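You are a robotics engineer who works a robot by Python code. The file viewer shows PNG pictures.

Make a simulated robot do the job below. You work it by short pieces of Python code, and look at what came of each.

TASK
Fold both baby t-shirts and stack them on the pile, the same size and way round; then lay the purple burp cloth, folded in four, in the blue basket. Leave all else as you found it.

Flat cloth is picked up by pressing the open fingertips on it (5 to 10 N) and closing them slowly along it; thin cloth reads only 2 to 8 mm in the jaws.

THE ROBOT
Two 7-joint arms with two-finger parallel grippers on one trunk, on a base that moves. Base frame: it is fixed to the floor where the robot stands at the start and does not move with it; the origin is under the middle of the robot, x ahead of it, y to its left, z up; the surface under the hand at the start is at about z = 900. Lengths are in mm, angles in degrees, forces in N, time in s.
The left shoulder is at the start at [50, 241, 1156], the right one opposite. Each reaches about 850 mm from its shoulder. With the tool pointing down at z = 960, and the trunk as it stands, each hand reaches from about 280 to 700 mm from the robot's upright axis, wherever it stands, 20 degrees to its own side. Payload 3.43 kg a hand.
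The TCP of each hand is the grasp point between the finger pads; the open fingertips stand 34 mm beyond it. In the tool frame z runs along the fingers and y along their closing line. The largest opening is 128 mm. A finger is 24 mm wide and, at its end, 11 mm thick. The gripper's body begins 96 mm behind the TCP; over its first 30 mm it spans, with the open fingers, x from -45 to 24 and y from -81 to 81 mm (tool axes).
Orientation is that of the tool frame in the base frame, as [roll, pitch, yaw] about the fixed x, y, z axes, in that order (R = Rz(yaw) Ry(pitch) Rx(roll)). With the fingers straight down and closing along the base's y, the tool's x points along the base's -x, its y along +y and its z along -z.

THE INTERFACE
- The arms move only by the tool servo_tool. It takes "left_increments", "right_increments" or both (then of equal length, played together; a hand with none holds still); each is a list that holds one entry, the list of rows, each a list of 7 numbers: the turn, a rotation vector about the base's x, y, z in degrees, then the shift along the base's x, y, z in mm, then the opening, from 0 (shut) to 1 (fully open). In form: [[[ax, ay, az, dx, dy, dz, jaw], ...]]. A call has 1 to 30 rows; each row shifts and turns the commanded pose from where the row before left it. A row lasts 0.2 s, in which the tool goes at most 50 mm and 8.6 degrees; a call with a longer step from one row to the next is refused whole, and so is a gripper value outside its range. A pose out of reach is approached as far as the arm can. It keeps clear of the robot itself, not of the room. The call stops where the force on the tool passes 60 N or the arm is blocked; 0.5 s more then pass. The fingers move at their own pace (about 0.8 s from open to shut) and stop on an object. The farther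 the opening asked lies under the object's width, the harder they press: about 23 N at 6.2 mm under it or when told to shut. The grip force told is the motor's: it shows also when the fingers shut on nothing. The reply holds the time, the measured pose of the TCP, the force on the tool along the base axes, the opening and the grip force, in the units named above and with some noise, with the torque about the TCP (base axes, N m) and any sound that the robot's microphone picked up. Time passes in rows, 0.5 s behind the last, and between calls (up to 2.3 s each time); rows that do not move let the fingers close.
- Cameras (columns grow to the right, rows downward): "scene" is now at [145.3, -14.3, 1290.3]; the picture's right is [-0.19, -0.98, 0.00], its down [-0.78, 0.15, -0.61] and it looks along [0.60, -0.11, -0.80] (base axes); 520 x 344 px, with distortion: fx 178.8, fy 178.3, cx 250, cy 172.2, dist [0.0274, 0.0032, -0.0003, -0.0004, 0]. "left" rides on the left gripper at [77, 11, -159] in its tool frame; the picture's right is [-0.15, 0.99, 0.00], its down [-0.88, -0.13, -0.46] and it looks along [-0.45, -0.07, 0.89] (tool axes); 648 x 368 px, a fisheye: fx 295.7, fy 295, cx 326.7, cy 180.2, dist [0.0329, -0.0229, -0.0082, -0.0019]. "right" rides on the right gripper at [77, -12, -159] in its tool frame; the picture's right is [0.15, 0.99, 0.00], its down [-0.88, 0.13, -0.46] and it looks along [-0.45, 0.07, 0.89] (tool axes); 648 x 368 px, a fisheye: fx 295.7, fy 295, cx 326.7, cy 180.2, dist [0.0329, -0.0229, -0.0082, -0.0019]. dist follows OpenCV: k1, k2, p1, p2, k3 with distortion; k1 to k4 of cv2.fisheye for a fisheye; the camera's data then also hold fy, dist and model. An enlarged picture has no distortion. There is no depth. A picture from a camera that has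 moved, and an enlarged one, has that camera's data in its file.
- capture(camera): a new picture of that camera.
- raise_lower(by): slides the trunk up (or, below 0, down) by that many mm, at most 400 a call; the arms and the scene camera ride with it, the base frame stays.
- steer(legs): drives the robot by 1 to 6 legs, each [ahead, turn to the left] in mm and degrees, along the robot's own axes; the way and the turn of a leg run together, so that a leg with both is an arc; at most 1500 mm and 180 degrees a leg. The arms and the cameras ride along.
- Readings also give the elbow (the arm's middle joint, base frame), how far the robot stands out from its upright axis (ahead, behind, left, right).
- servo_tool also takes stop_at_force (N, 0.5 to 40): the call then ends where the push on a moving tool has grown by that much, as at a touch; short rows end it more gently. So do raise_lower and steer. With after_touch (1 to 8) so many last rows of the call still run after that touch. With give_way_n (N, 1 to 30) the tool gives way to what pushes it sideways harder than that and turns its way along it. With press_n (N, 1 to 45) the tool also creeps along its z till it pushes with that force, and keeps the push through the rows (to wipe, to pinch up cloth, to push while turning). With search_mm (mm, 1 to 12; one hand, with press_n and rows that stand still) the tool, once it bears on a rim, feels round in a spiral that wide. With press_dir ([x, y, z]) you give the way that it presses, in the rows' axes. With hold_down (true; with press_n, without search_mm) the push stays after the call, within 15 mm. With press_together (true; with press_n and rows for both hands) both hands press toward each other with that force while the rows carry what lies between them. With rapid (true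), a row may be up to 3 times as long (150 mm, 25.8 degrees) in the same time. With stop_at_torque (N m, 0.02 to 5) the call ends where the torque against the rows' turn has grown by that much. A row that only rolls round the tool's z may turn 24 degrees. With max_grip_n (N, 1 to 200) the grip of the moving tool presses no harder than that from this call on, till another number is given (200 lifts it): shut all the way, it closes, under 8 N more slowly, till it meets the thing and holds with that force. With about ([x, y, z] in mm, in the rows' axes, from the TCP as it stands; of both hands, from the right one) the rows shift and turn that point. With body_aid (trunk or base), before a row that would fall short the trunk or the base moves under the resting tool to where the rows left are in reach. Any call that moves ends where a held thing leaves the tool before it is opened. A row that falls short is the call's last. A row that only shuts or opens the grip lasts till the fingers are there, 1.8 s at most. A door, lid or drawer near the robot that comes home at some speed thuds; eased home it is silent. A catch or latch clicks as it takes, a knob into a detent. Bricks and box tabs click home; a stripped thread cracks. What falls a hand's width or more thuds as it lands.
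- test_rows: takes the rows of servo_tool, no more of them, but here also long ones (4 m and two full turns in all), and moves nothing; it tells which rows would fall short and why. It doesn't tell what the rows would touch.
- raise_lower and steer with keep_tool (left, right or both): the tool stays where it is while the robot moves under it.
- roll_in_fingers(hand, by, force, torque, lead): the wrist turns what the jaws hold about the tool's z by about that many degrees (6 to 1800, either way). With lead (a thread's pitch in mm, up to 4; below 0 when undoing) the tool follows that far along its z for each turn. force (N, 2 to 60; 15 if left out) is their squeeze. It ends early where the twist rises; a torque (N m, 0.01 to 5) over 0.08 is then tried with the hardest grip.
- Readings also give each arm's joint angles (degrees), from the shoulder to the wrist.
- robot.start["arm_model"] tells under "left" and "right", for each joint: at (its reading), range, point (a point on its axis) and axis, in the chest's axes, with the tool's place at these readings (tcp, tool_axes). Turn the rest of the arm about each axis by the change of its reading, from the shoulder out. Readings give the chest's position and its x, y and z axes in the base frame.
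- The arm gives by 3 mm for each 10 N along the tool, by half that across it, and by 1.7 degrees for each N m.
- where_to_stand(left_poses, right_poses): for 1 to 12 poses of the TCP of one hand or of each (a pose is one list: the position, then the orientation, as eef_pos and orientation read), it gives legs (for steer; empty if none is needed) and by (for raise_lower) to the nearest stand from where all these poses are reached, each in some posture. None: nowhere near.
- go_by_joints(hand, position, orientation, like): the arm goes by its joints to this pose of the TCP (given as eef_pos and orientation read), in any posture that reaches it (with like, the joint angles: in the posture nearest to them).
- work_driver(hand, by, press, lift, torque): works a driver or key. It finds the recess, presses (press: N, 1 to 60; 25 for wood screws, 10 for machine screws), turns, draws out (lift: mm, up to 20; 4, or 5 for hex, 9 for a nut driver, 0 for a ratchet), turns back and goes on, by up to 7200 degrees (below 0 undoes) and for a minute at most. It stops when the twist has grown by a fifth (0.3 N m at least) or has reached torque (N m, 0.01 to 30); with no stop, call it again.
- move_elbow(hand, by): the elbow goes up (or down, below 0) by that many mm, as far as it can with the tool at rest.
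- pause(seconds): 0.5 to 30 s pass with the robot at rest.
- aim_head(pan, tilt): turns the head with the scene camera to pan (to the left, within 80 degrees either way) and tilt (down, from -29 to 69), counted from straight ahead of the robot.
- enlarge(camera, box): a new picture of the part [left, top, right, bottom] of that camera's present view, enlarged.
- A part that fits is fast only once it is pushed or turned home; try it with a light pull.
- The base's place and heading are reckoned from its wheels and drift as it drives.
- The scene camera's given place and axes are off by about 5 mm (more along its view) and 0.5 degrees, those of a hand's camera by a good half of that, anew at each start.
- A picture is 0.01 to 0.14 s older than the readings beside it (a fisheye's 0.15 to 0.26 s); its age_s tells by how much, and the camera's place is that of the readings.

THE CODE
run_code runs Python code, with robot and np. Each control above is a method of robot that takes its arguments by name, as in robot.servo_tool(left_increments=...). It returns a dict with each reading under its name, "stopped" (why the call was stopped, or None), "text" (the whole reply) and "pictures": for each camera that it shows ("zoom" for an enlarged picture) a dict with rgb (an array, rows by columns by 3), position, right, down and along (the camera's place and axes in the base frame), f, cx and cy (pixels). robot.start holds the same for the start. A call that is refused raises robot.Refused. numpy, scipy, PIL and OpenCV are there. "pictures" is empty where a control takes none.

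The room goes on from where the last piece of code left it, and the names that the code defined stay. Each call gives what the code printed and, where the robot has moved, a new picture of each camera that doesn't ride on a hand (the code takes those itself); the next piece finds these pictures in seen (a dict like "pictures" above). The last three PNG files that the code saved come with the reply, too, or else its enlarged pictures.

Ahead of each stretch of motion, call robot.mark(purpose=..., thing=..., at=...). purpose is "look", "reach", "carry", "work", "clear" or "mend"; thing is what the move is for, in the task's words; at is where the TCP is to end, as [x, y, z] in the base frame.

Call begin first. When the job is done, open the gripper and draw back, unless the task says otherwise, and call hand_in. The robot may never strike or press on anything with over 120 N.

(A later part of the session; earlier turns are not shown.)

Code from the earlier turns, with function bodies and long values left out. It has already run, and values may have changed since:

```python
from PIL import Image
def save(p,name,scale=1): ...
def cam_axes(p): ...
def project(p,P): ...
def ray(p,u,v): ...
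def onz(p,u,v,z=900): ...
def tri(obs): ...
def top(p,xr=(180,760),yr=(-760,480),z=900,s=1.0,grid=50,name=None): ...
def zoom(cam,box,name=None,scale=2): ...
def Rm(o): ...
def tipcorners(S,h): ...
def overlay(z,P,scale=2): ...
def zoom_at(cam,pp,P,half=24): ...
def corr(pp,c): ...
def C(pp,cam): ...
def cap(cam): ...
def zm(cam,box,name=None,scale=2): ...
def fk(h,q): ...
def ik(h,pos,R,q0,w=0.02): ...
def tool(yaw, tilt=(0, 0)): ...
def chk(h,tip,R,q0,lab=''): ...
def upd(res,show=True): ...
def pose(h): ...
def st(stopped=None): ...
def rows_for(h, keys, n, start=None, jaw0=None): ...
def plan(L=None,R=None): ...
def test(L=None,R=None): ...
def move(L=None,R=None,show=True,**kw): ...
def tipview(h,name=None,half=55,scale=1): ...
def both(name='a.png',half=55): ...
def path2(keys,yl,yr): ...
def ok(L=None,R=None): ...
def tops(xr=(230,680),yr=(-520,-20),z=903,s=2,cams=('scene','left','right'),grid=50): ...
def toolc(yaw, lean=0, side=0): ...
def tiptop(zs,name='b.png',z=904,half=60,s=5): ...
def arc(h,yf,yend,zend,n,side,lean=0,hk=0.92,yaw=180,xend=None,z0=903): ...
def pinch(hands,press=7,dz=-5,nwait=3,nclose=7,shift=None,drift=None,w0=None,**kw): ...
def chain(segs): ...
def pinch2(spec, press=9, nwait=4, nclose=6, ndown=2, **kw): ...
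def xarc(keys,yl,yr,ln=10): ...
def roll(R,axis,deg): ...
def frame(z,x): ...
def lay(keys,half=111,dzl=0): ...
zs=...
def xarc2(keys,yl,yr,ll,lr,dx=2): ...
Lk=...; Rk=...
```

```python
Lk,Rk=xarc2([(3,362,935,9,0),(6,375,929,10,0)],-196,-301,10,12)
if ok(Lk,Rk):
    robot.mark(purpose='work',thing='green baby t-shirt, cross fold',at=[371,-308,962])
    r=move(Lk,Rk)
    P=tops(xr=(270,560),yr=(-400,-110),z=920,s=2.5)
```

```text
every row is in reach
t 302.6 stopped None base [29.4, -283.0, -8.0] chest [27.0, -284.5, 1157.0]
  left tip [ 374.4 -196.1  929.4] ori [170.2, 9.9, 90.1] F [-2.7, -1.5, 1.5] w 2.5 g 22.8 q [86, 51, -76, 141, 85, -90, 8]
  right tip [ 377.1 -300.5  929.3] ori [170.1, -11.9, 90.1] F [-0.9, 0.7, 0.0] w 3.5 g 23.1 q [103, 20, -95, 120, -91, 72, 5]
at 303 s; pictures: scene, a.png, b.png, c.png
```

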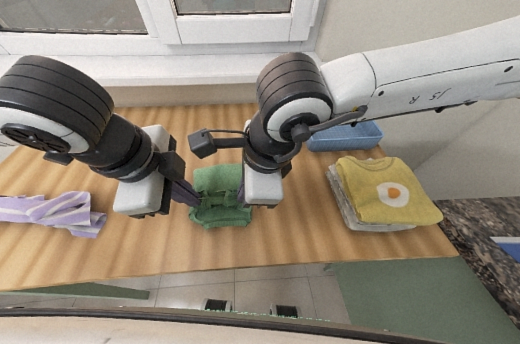

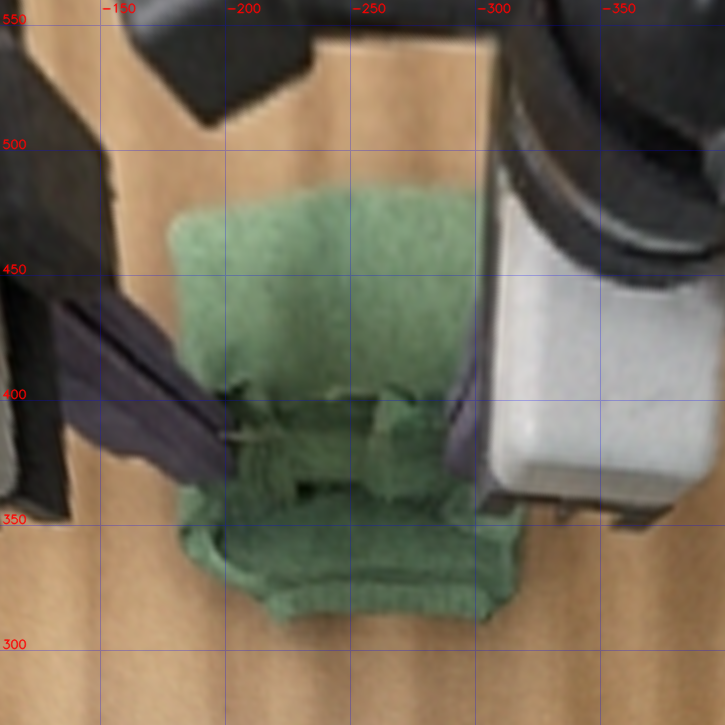

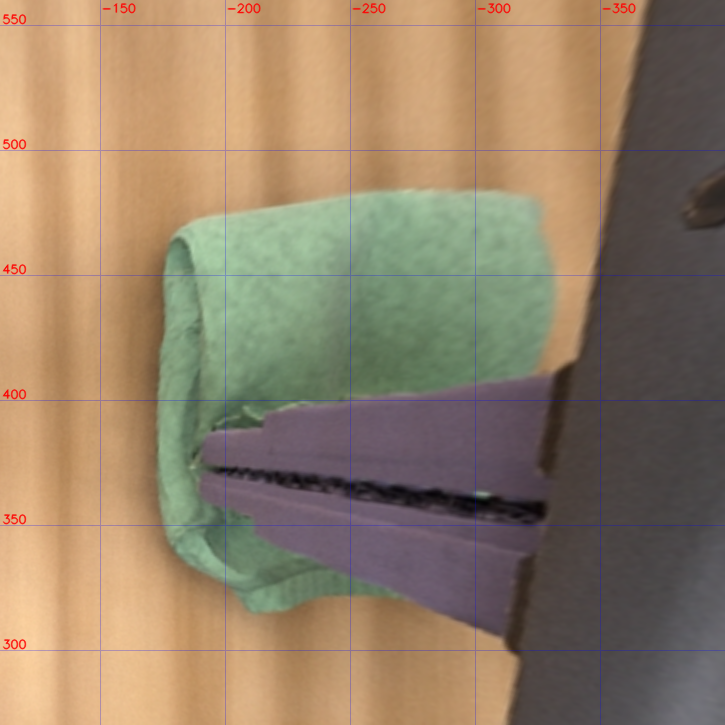

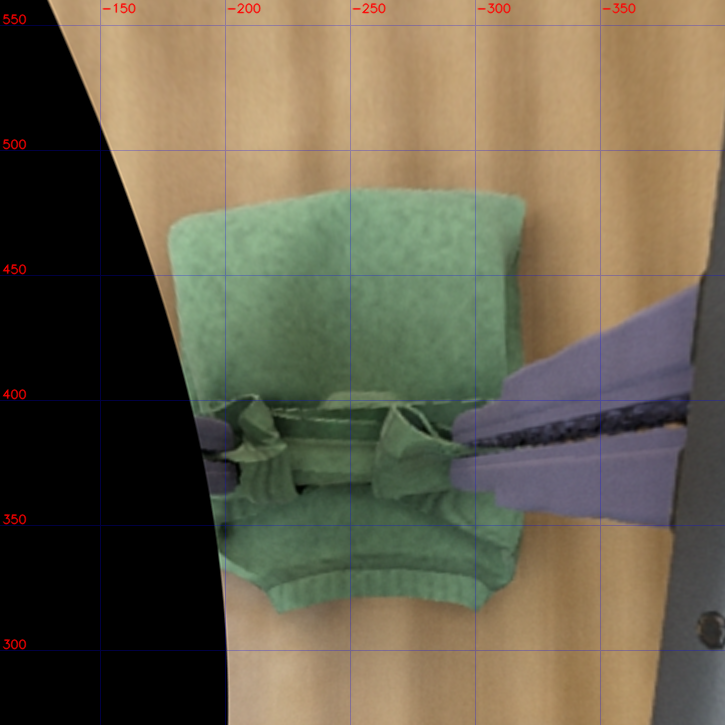

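```python
Lk=[(3,[389,-195,931],toolc(90,10,10),0),(5,[389,-195,932],toolc(90,10,10),14),(7,[387,-195,942],toolc(90,10,9),16),(11,[400,-190,1000],toolc(90,10,5),26),(15,[455,-188,1000],toolc(90,10,0),40)]
Rk=[(3,[383,-301,931],toolc(90,-12,10),0),(5,[383,-301,932],toolc(90,-12,10),14),(7,[381,-301,942],toolc(90,-12,9),16),(11,[398,-305,1000],toolc(90,-11,5),26),(15,[458,-310,1000],toolc(90,-10,0),40)]
if ok(Lk,Rk):
    robot.mark(purpose='clear',thing='green baby t-shirt',at=[458,-316,1033])
    r=move(Lk,Rk)
    P=tops(xr=(270,560),yr=(-400,-110),z=920,s=2.5)
    ps=P['scene']; c=project(ps,np.array([400,-245,920.])); zs=zm('scene',[c[0]-50,c[1]-45,c[0]+50,c[1]+45],'a.png',1.5)
```

```text
every row is in reach
t 315.8 stopped None base [29.4, -283.0, -8.0] chest [27.0, -284.6, 1157.1]
  left tip [ 454.7 -187.4  999.3] ori [-180.0, 9.9, 90.1] F [-0.5, -1.2, 1.5] w 40.2 g 0.1 q [92, 47, -72, 112, 102, -98, -14]
  right tip [ 457.2 -310.5  999.4] ori [-179.9, -10.1, 89.8] F [-1.9, 0.8, -0.4] w 40.2 g 0.1 q [104, 14, -88, 90, -72, 86, -22]
at 316 s; pictures: scene, b.png, c.png, a.png
```

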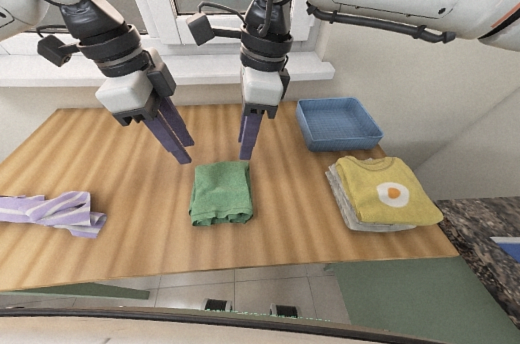

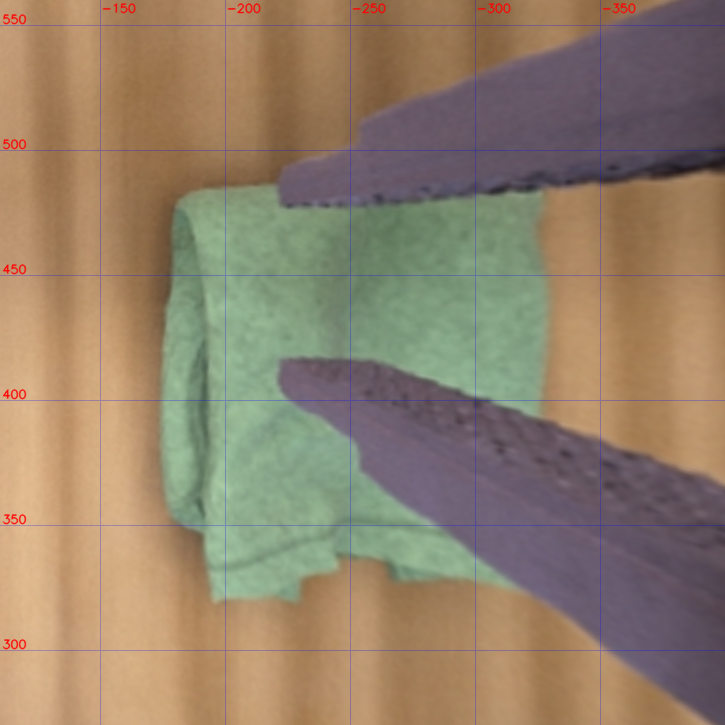

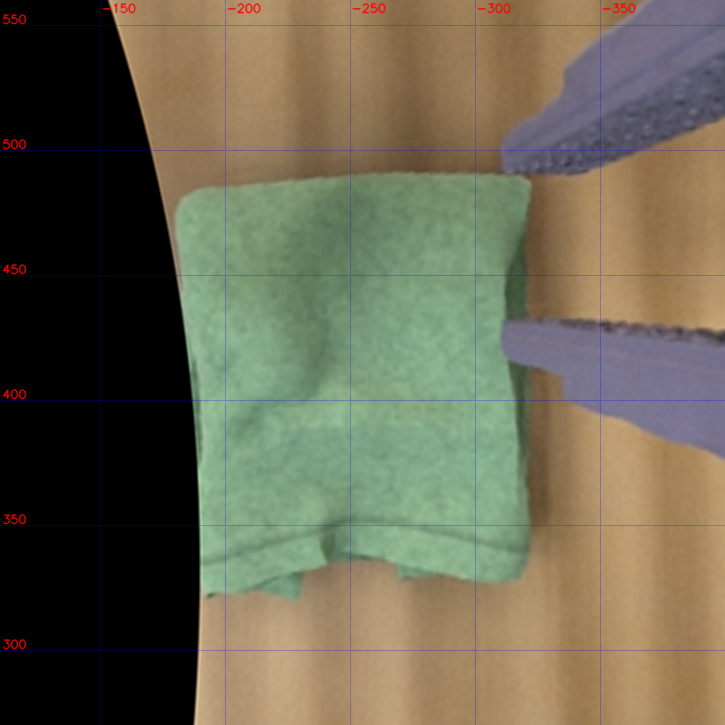

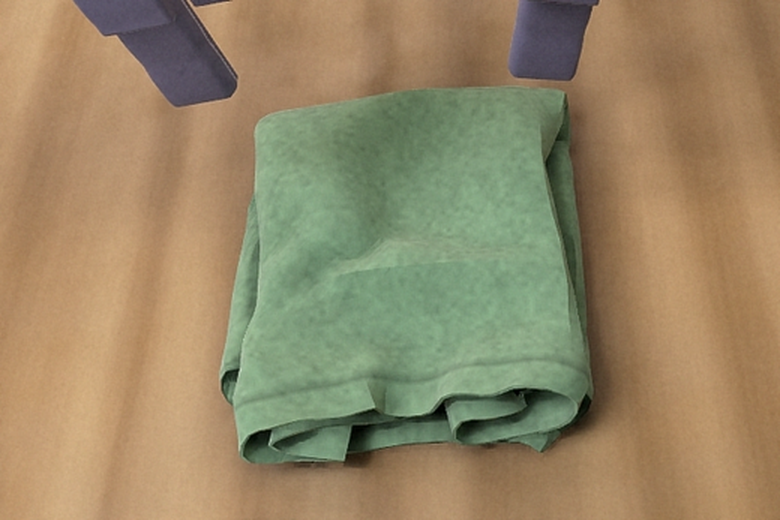

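```python
RL=toolc(90,10); RR=toolc(90,-10)
Lk=[(3,[464,-193,965],RL,40),(6,[467,-196,938],RL,40)]
Rk=[(3,[469,-307,965],RR,40),(6,[472,-304,938],RR,40)]
# before moving: side view of the pile from the hand cameras
pl=cap('left'); pr=cap('right'); Image.fromarray(np.vstack([pl['rgb'],pr['rgb']]).astype(np.uint8)).resize((972,1104),Image.LANCZOS).save('c.png')
c=project(ps,np.array([375,-600,955.])); zp=zm('scene',[c[0]-70,c[1]-50,c[0]+70,c[1]+50],'b.png',1.5)
if ok(Lk,Rk):
    robot.mark(purpose='reach',thing='folded green baby t-shirt',at=[472,-310,945])
    r=move(Lk,Rk)
    a,b=both('a.png',half=70)
```

```text
every row is in reach
t 317.4 stopped None base [29.4, -283.0, -8.0] chest [26.9, -284.5, 1157.1]
  left tip [ 466.9 -195.8  938.2] ori [179.9, 9.9, 90.1] F [-2.3, 0.7, 1.1] w 40.2 g 0.1 q [85, 46, -75, 112, 94, -92, -16]
  right tip [ 472.3 -304.1  937.8] ori [-180.0, -10.1, 89.8] F [1.4, 0.4, 0.1] w 40.2 g 0.0 q [98, 13, -92, 88, -78, 81, -23]
at 317 s; pictures: scene, c.png, b.png, a.png
```

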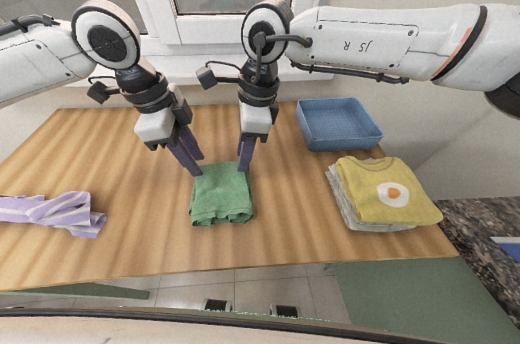

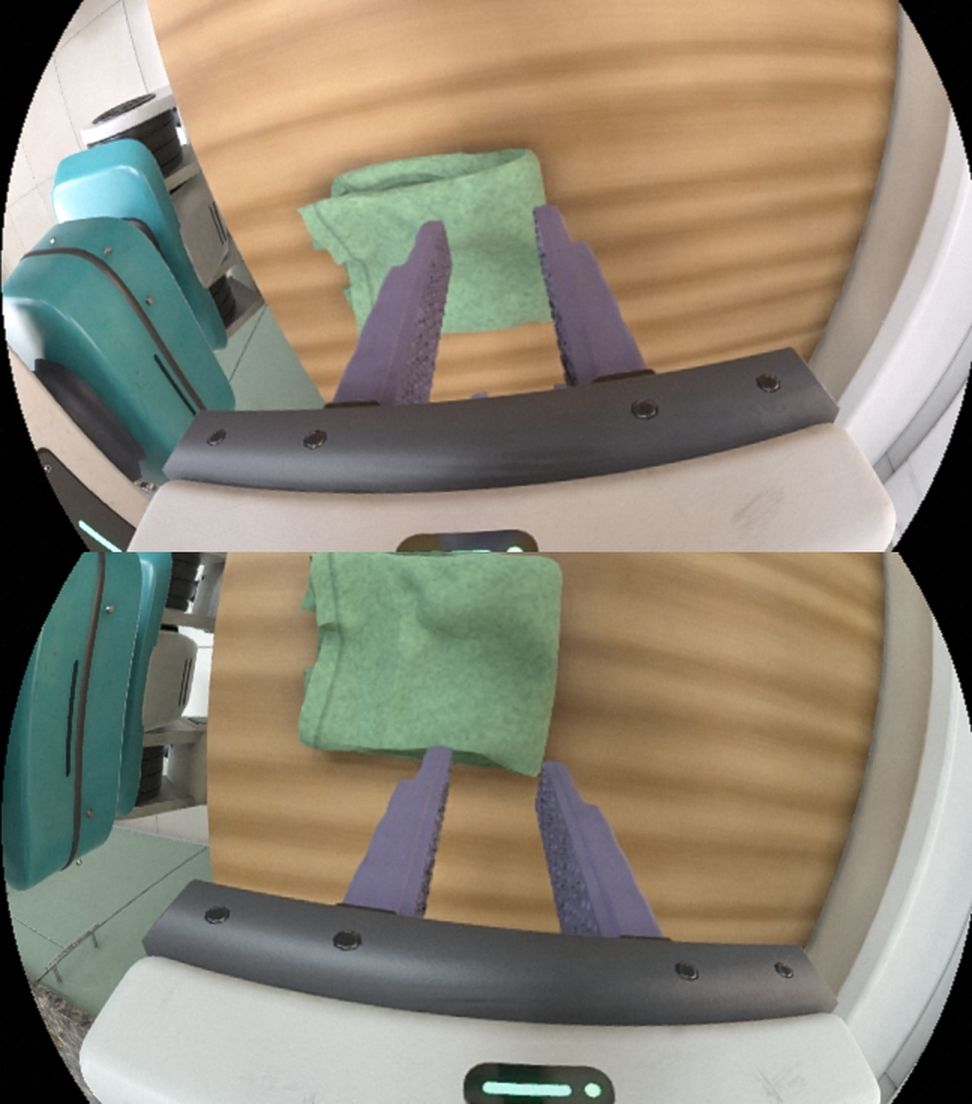

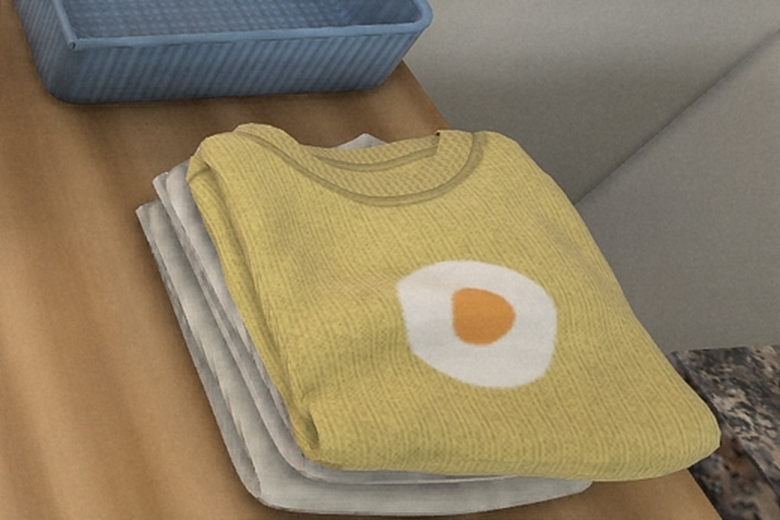

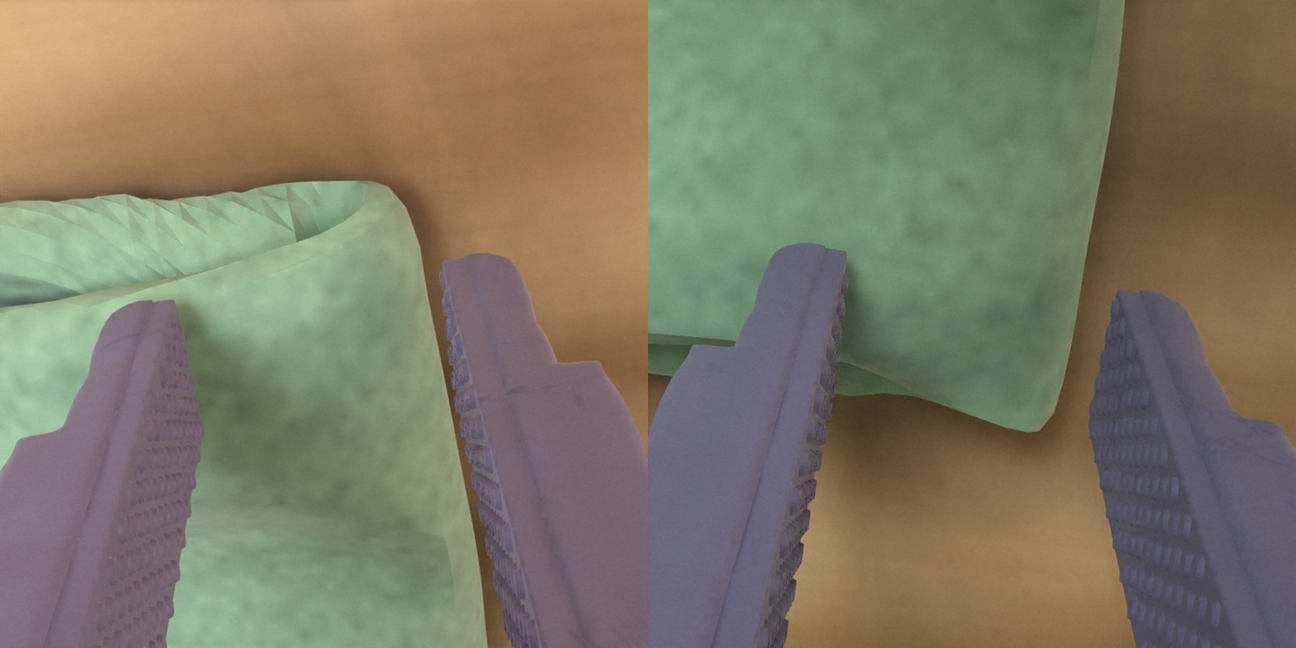

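```python
robot.mark(purpose='reach',thing='folded green baby t-shirt',at=[471,-309,940])
move([(2,[467,-197,922],RL,40)],[(2,[471,-303,922],RR,40)],show=False)
r=pinch2({'left':([467,-197,911],RL),'right':([471,-303,911],RR)},press=9,nwait=3,nclose=7,ndown=1)
a,b=both('a.png',half=80)
ps=cap('scene'); c=project(ps,np.array([400,-245,920.])); zs=zm('scene',[c[0]-50,c[1]-45,c[0]+50,c[1]+45],'b.png',1.5)
```

```text
t 322.4 stopped None base [29.4, -283.0, -8.0] chest [25.9, -284.6, 1157.2]
  left tip [ 466.6 -198.7  908.6] ori [-179.9, 10.4, 89.9] F [-2.1, 0.2, 9.4] w 7.8 g 21.5 q [81, 47, -76, 112, 91, -89, -17]
  right tip [ 471.7 -300.6  907.5] ori [179.3, -10.5, 90.0] F [1.1, -1.0, 9.5] w 8.1 g 22.7 q [95, 13, -94, 89, -81, 77, -22]
at 322 s; pictures: scene, a.png, b.png
```

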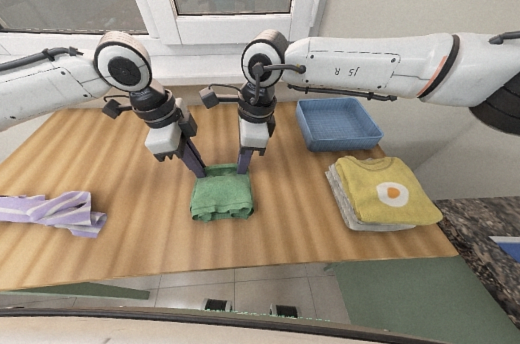

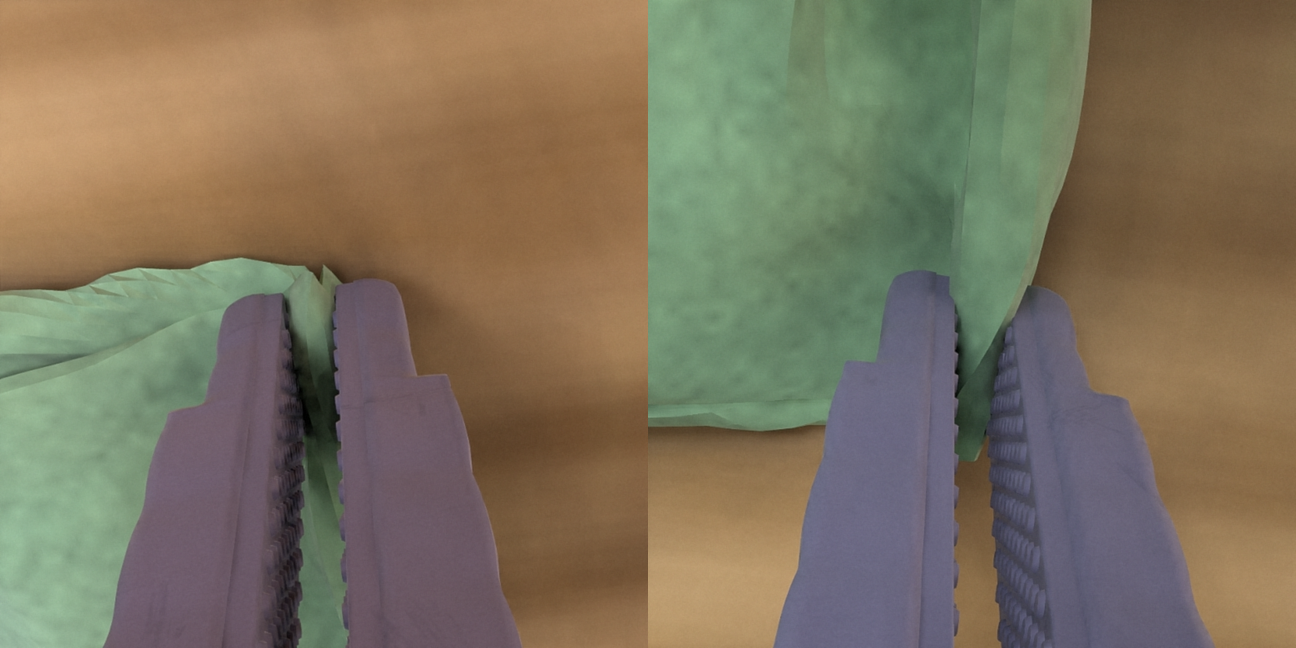

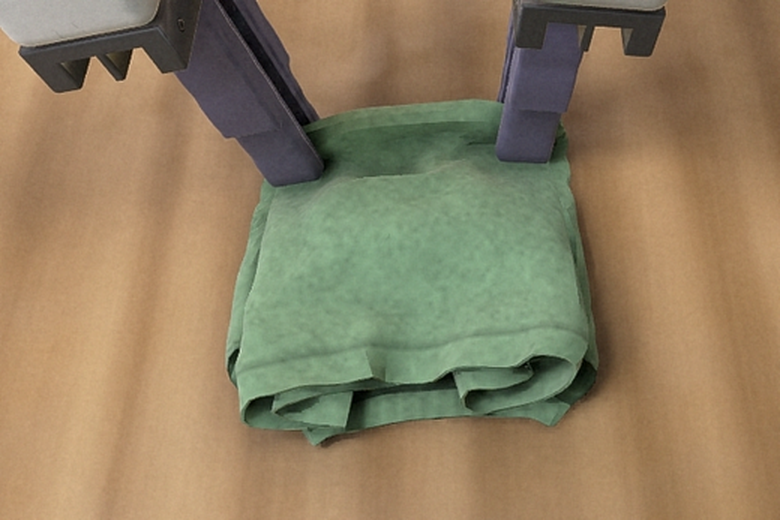

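```python
Lk,Rk=xarc2([(3,464,945,3,0),(8,455,1040,12,0),(15,485,1165,24,0)],-197,-304,10,10,dx=3)
if ok(Lk,Rk):
    robot.mark(purpose='carry',thing='folded green baby t-shirt',at=[475,-310,1196])
    r=move(Lk,Rk)
    r=robot.steer(legs=[[0,-27]]); upd(r,True)
    ps=cap('scene'); save(ps,'a.png',2.5)
```

```text
every row is in reach
t 325.9 stopped None base [29.4, -283.0, -8.0] chest [27.0, -284.6, 1157.2]
  left tip [ 484.5 -197.1 1161. ] ori [156.2, 10.0, 90.2] F [-1.0, -3.3, 0.8] w 7.1 g 20.0 q [116, 42, -71, 111, 100, -103, -8]
  right tip [ 487.6 -304.5 1159.6] ori [156.5, -9.7, 89.8] F [-0.9, 2.3, -1.6] w 7.6 g 21.6 q [121, 14, -80, 91, -79, 90, -14]
t 327.8 stopped None base [27.7, -281.8, -35.0] chest [27.3, -284.2, 1157.2]
  left tip [ 474.1 -417.3 1160.8] ori [156.2, 10.1, 62.9] F [-2.1, -3.7, 1.1] w 7.1 g 19.7 q [116, 43, -71, 111, 100, -103, -8]
  right tip [ 426.8 -513.6 1158.9] ori [156.5, -9.5, 62.5] F [1.3, 0.4, -0.2] w 7.6 g 21.6 q [121, 14, -80, 91, -79, 90, -14]
at 328 s; pictures: scene, a.png
```

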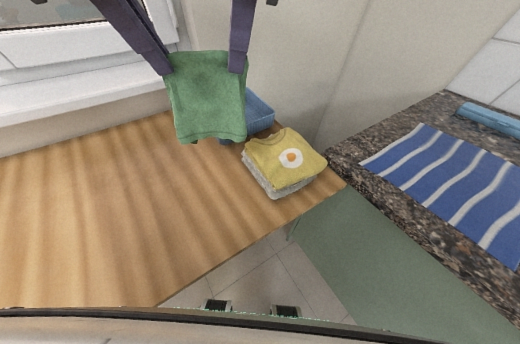

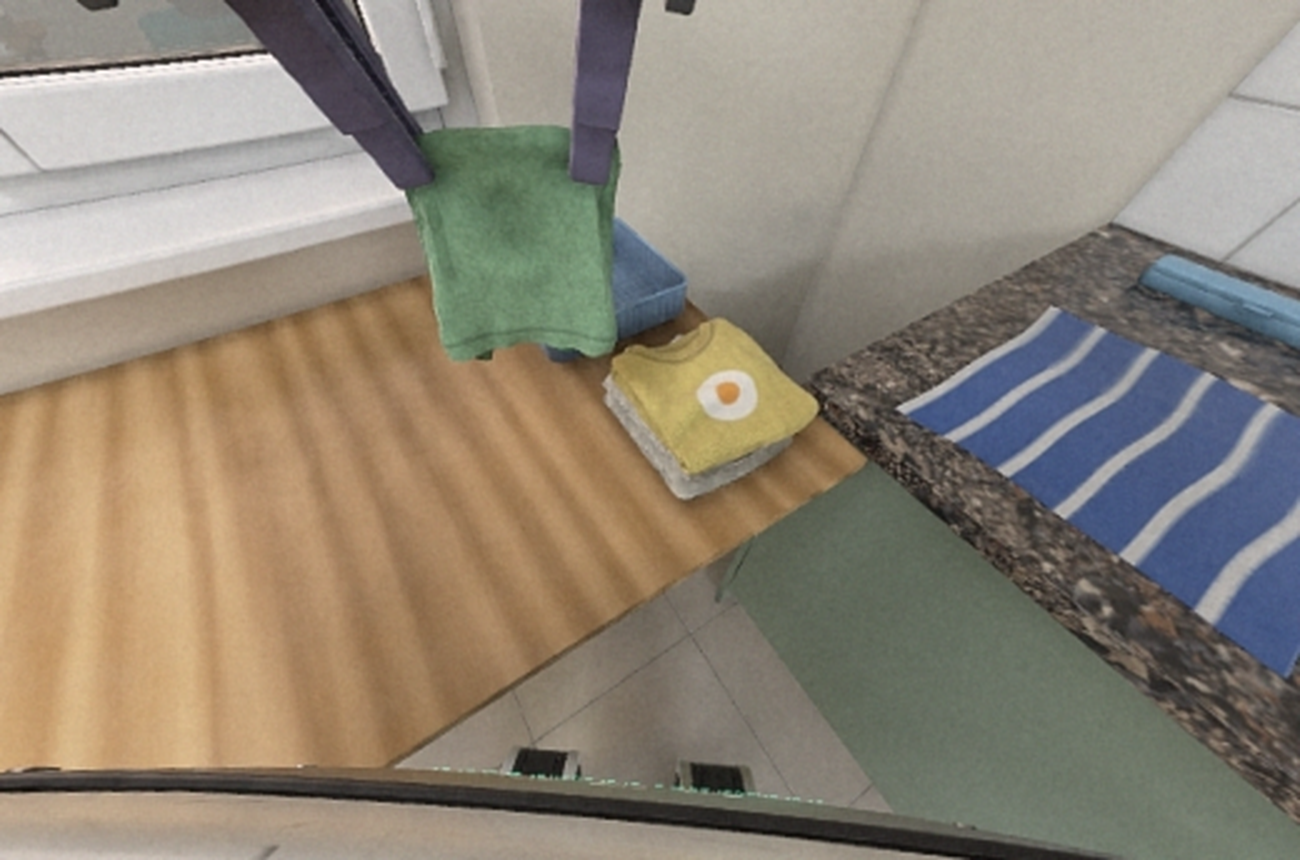

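```python
pl=cap('left'); pr=cap('right'); Image.fromarray(np.vstack([pl['rgb'],pr['rgb']]).astype(np.uint8)).resize((972,1104),Image.LANCZOS).save('c.png')
c=project(ps,np.array([375,-600,950.])); zp=zm('scene',[c[0]-60,c[1]-50,c[0]+60,c[1]+50],'a.png',1.5)
c=project(pr,np.array([375,-600,950.])); print(c); 
zr=zm('right',[c[0]-80,c[1]-80,c[0]+80,min(367,c[1]+80)],'b.png',1.5)
```

```text
[258.44 185.47]
at 331 s; pictures: c.png, a.png, b.png
```

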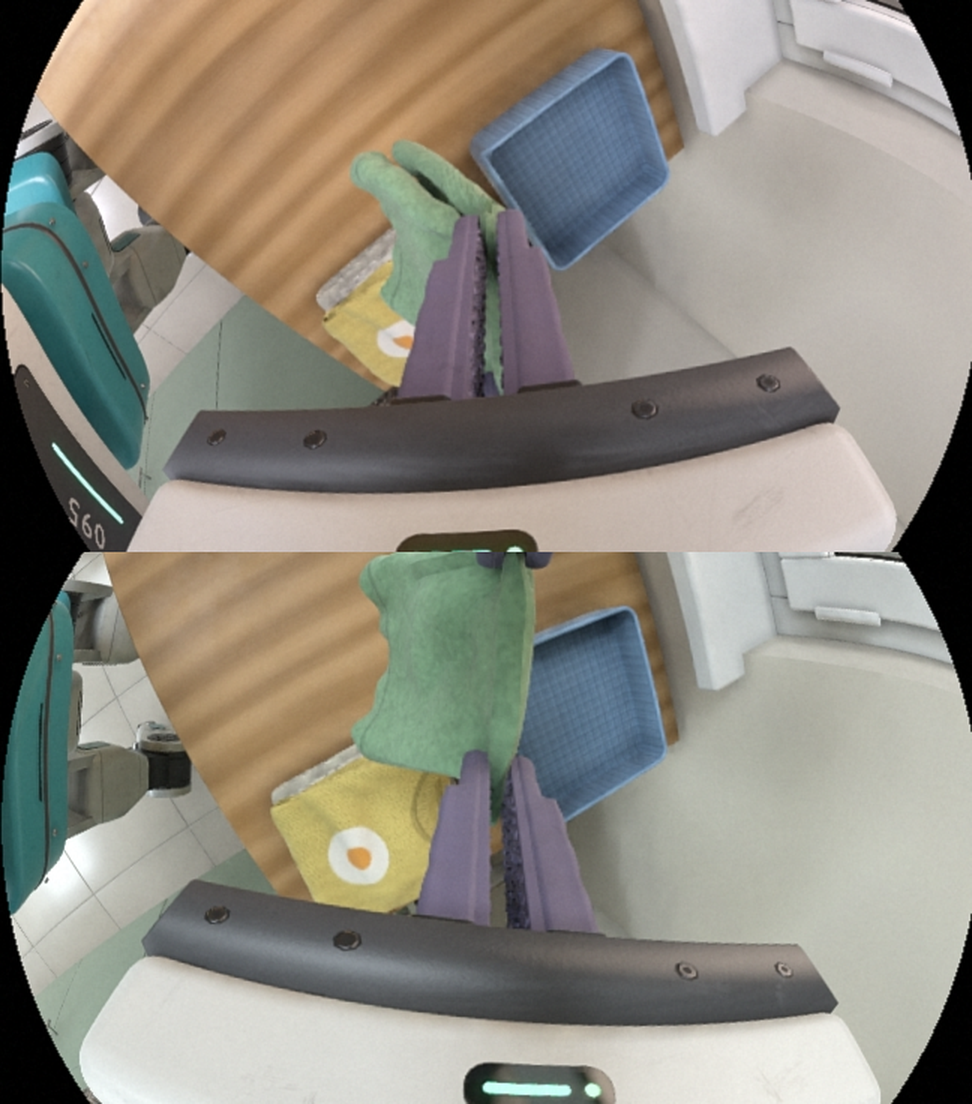

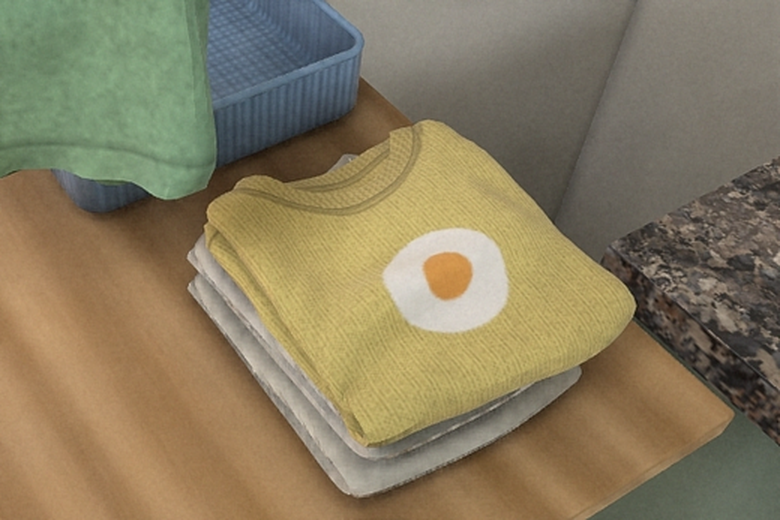

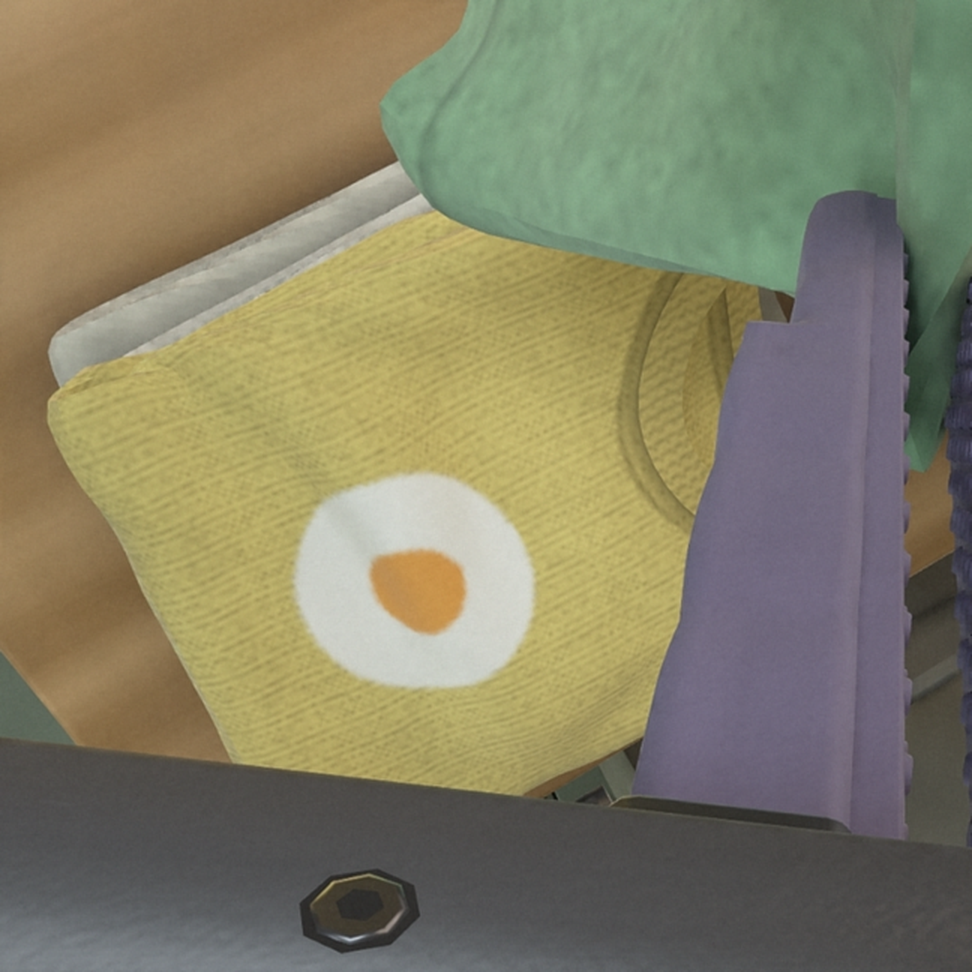

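```python
for n,o in {'yolk':[(zp,448/1.5,276/1.5),(zr,419/1.5,590/1.5)],
 'Y near left':[(zp,366/1.5,445/1.5),(zr,52/1.5,405/1.5)],
 'pile near left':[(zp,350/1.5,494/1.5),(zr,52/1.5,342/1.5)],
 'collar front':[(zp,355/1.5,213/1.5),(zr,617/1.5,430/1.5)],
 'hem right':[(ps,610/2.5,350/2.5),(zr,383/1.5,105/1.5)],
 'hem left':[(ps,452/2.5,358/2.5),(pl,356/1.5,165/1.5)],
 }.items(): 
    X,e=tri(o); print(n,X.round(1),np.round(e,1))
for n,u,v,z in[('pile far left',189,288,905),('pile near right',581,372,910),('Y near right',635,305,958),('Y collar tip L',245,178,962),('Y collar tip R',420,121,962),('Y shoulder L',207,208,962),('Y shoulder R',487,150,962)]:
    print(n,onz(zp,u/1.5,v/1.5,z).round(0))
top(zp,xr=(240,520),yr=(-730,-470),z=962,s=2.5,name='a.png')
for n,u,v in[('basket a',476,140),('b',628,53),('c',669,178),('d',558,268)]:
    print(n,onz(pl,u/1.5,v/1.5,948).round(0))
```

```text
yolk [ 339.9 -600.8  971.5] [0.1 0.1]
Y near left [ 294.5 -524.6  954.4] [1.2 1.2]
pile near left [ 295.1 -521.1  914.3] [0.8 0.8]
collar front [ 400.  -592.8  965. ] [0.4 0.4]
hem right [ 381.7 -490.7 1044.5] [7.1 7.1]
hem left [ 436.3 -390.9 1045.1] [1.7 1.7]
pile far left [ 447. -524.  905.]
pile near right [ 292. -661.  910.]
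Y near right [ 289. -672.  958.]
Y collar tip L [ 452. -563.  962.]
Y collar tip R [ 441. -667.  962.]
Y shoulder L [ 444. -535.  962.]
Y shoulder R [ 404. -682.  962.]
basket a [ 528. -485.  948.]
b [ 722. -509.  948.]
c [ 720. -700.  948.]
d [ 526. -693.  948.]
at 331 s; pictures: a.png
```

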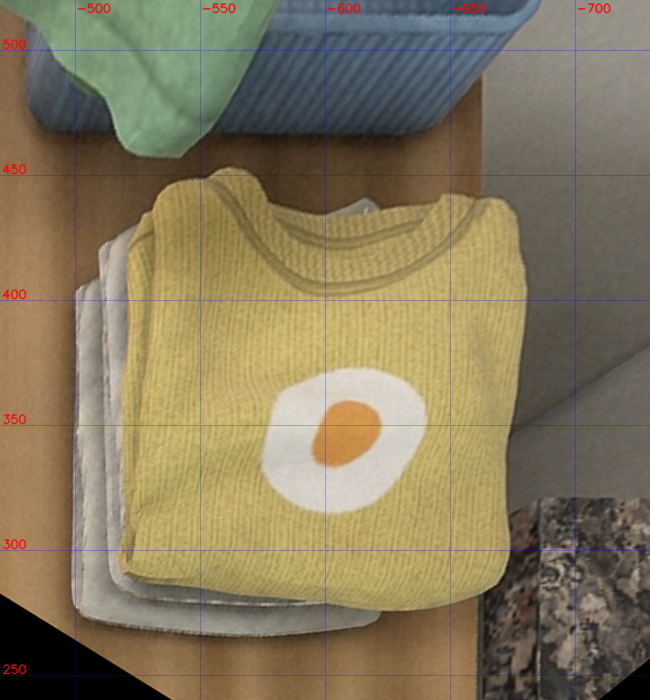

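```python
yl,yr=-546,-653
Lk=[(5,[488,-485,1152],toolc(76,10,28),0),(11,[494,yl,1112],toolc(90,10,34),0)]
Rk=[(5,[462,-588,1152],toolc(76,-10,28),0),(11,[496,yr,1112],toolc(90,-10,34),0)]
if ok(Lk,Rk):
    robot.mark(purpose='carry',thing='folded green baby t-shirt',at=[477,-659,1140])
    r=move(Lk,Rk)
    ps=cap('scene'); c=project(ps,np.array([420,-600,1000.])); zp=zm('scene',[c[0]-75,c[1]-60,c[0]+75,c[1]+65],'a.png',1.5)
    pl=cap('left'); pr=cap('right'); Image.fromarray(np.vstack([pl['rgb'],pr['rgb']]).astype(np.uint8)).resize((972,1104),Image.LANCZOS).save('c.png')
```

```text
every row is in reach
t 336.2 stopped None base [27.7, -281.9, -35.0] chest [27.1, -284.6, 1157.2]
  left tip [ 493.9 -546.7 1112. ] ori [145.9, 10.0, 90.0] F [-1.4, -0.5, 0.3] w 6.9 g 19.5 q [118, 13, -90, 93, 82, -100, 24]
  right tip [ 495.2 -653.3 1111.4] ori [146.0, -10.4, 90.0] F [0.2, 0.6, 0.0] w 7.6 g 21.4 q [103, 29, -78, 82, -84, 75, -66]
at 337 s; pictures: scene, a.png, c.png
```

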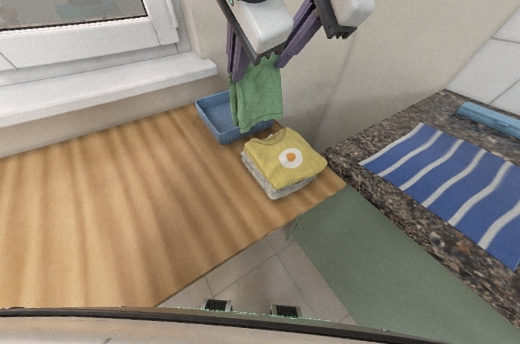

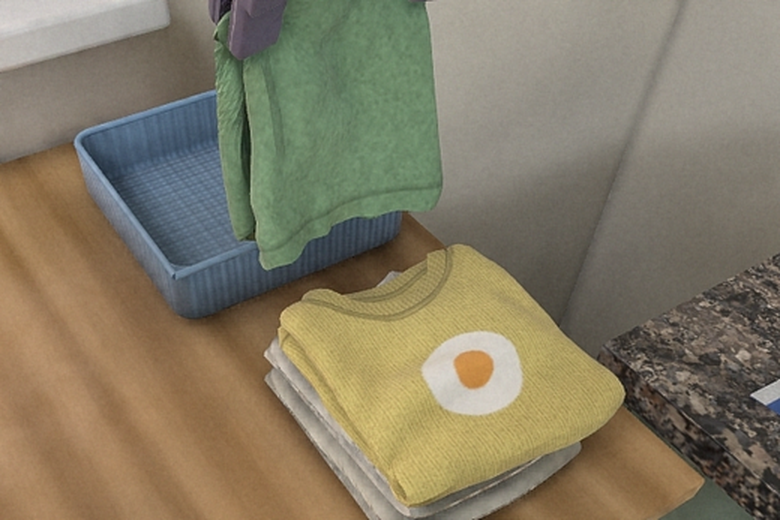

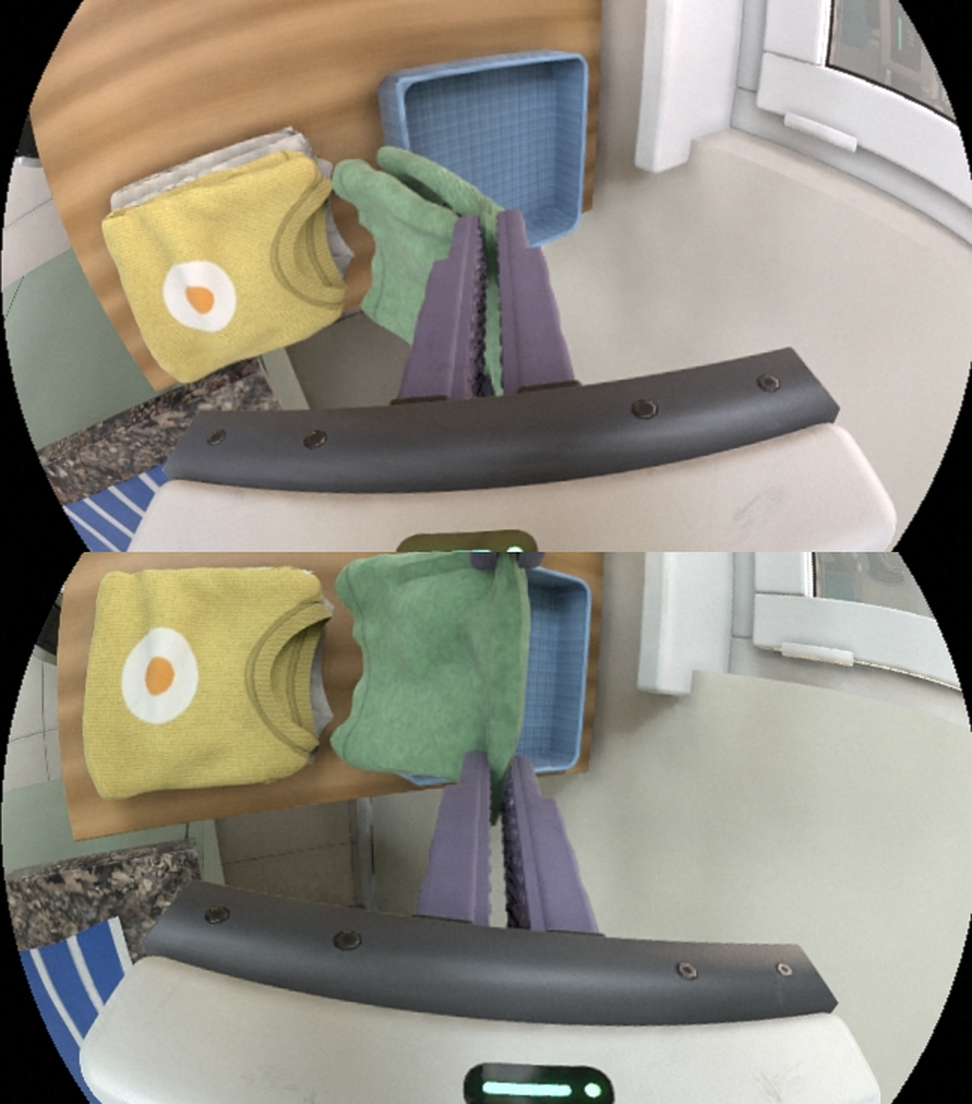

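```python
for n,o in {'hem left':[(zp,266/1.5,268/1.5),(pl,338/1.5,172/1.5)],
 'hem right':[(zp,436/1.5,208/1.5),(pr,332/1.5,(742-552)/1.5)],
 'shoulder left':[(zp,238/1.5,237/1.5),(pl,380/1.5,153/1.5)],
 'Y collar tip L':[(zp,312/1.5,290/1.5),(pl,332/1.5,185/1.5),(pr,331/1.5,(612-552)/1.5)],
 'Y collar tip R':[(zp,450/1.5,246/1.5),(pl,343/1.5,302/1.5),(pr,317/1.5,(748-552)/1.5)],
 'Y near R':[(zp,622/1.5,400/1.5),(pl,175/1.5,380/1.5),(pr,102/1.5,(793-552)/1.5)],
 'Y near L':[(zp,405/1.5,503/1.5),(pl,105/1.5,217/1.5),(pr,102/1.5,(573-552)/1.5)],
 'Y shoulder L':[(zp,281/1.5,322/1.5),(pl,302/1.5,153/1.5)],
 }.items(): 
    X,e=tri(o); print(n,X.round(1),np.round(e,1))
```

```text
hem left [ 457.1 -537.8  990.8] [4.1 4.1]
hem right [ 448.4 -651.4  993.3] [2. 2.]
shoulder left [ 486.3 -533.7  995. ] [2.8 2.8]
Y collar tip L [ 456.9 -563.   959.5] [2.5 1.  1.6]
Y collar tip R [ 441.7 -660.3  964.6] [4.2 1.3 5.2]
Y near R [ 285.5 -668.9  957.6] [1.2 3.3 2.8]
Y near L [ 294.2 -522.6  958.7] [1.9 2.2 2.9]
Y shoulder L [ 441.4 -532.9  958.7] [0.7 0.7]
at 337 s; pictures: none, as the robot has not moved
```

```python
Lk,Rk=xarc2([(3,497,1082,36,0),(7,447,1076,36,0),(11,394,1048,34,0),(15,348,1010,30,0),(18,324,992,27,0)],yl,yr,10,10,dx=0)
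if ok(Lk,Rk):
    robot.mark(purpose='carry',thing='folded green baby t-shirt',at=[309,-659,1022])
    r=move(Lk,Rk)
    ps=cap('scene'); c=project(ps,np.array([380,-600,980.])); zp=zm('scene',[c[0]-75,c[1]-60,c[0]+75,c[1]+65],'a.png',1.5)
    pl=cap('left'); pr=cap('right'); Image.fromarray(np.vstack([pl['rgb'],pr['rgb']]).astype(np.uint8)).resize((972,1104),Image.LANCZOS).save('c.png')
```

```text
every row is in reach
t 340.8 stopped None base [27.7, -281.9, -35.0] chest [26.9, -284.8, 1157.1]
  left tip [ 323.6 -546.6  991.9] ori [153.0, 10.0, 89.9] F [-1.5, -1.9, 0.9] w 7.1 g 19.4 q [112, -2, -93, 107, 86, -96, 55]
  right tip [ 324.3 -653.1  992.6] ori [152.6, -9.5, 89.7] F [1.7, 0.8, -0.3] w 7.6 g 21.6 q [95, 57, -81, 121, -87, 71, -57]
at 341 s; pictures: scene, a.png, c.png
```

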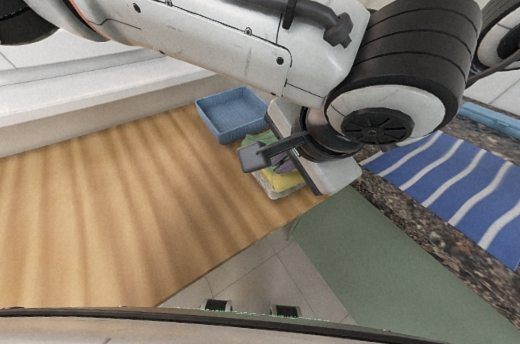

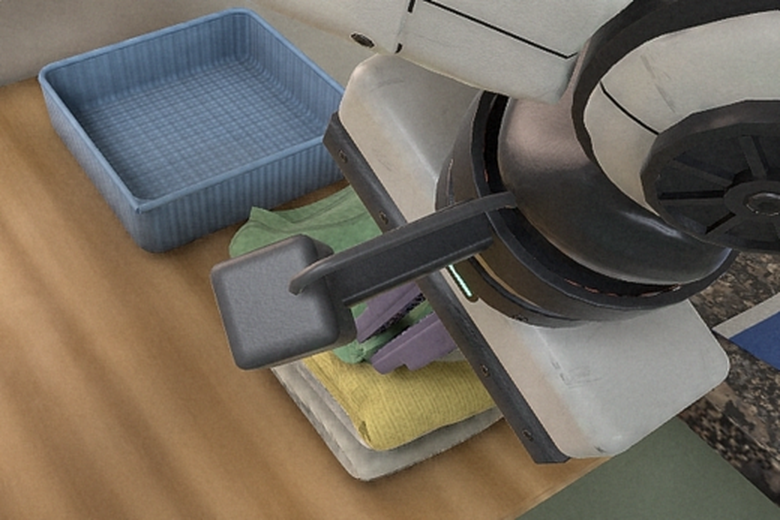

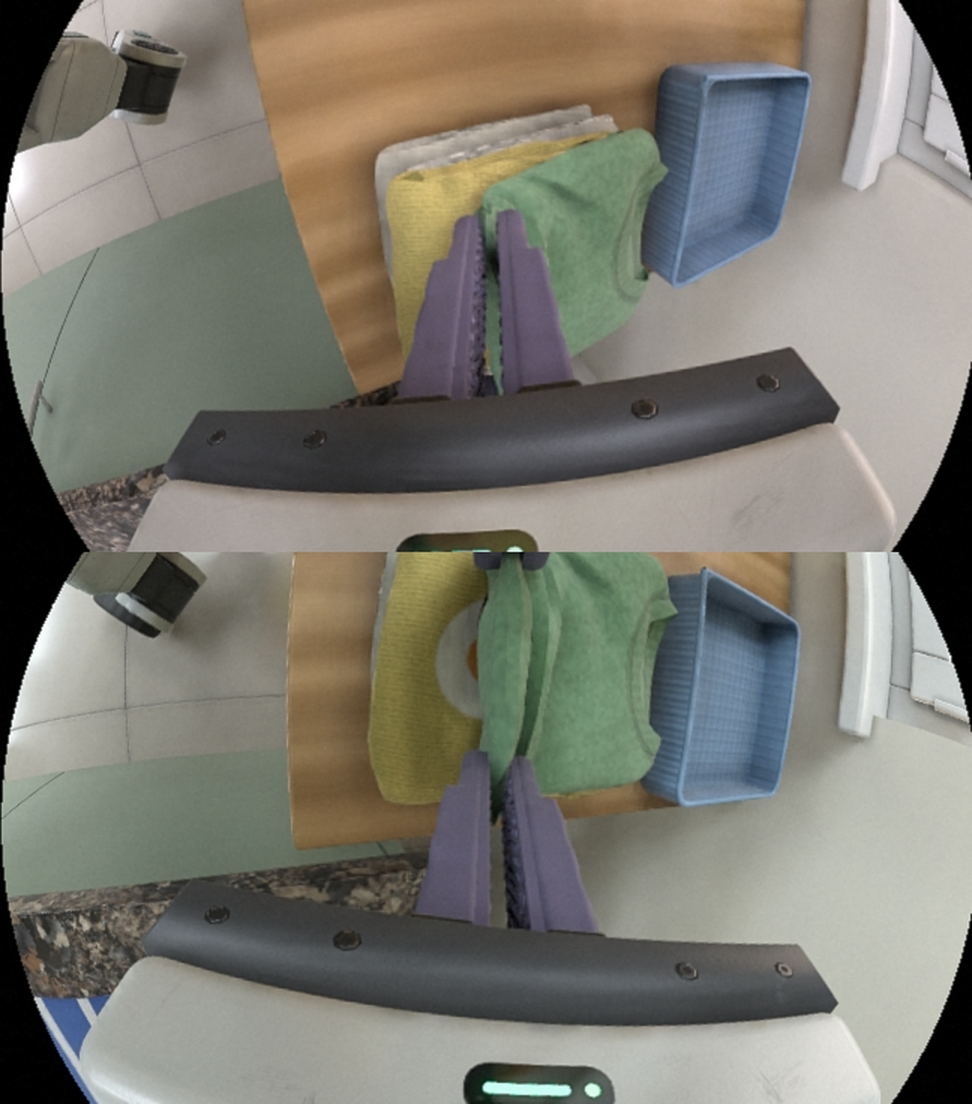

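```python
for n,o in {'G collar tip L':[(zp,254/1.5,207/1.5),(pl,668/1.5,172/1.5),(pr,677/1.5,(612-552)/1.5)],
 'G collar tip R':[(pl,648/1.5,279/1.5),(pr,661/1.5,(742-552)/1.5)],
 'G shoulder L':[(zp,230/1.5,250/1.5),(pl,642/1.5,130/1.5)],
 'G pinch corner L':[(zp,345/1.5,361/1.5),(pl,487/1.5,192/1.5)],
 'Y near L':[(zp,370/1.5,448/1.5),(pl,392/1.5,182/1.5)],
 }.items(): 
    X,e=tri(o); print(n,X.round(1),np.round(e,1))
top(pr,xr=(240,520),yr=(-730,-470),z=975,s=2.5,name='a.png')
top(pl,xr=(240,520),yr=(-730,-470),z=975,s=2.5,name='b.png')
```

```text
G collar tip L [ 458.1 -551.9  978.2] [0.8 0.7 0.1]
G collar tip R [ 455.7 -638.7  978. ] [0.3 0.3]
G shoulder L [ 444.9 -525.9  964.7] [0.1 0.1]
G pinch corner L [ 318.3 -520.   998.6] [1.1 1.1]
Y near L [ 287.4 -518.6  962.1] [2.2 2.2]
at 341 s; pictures: a.png, b.png
```

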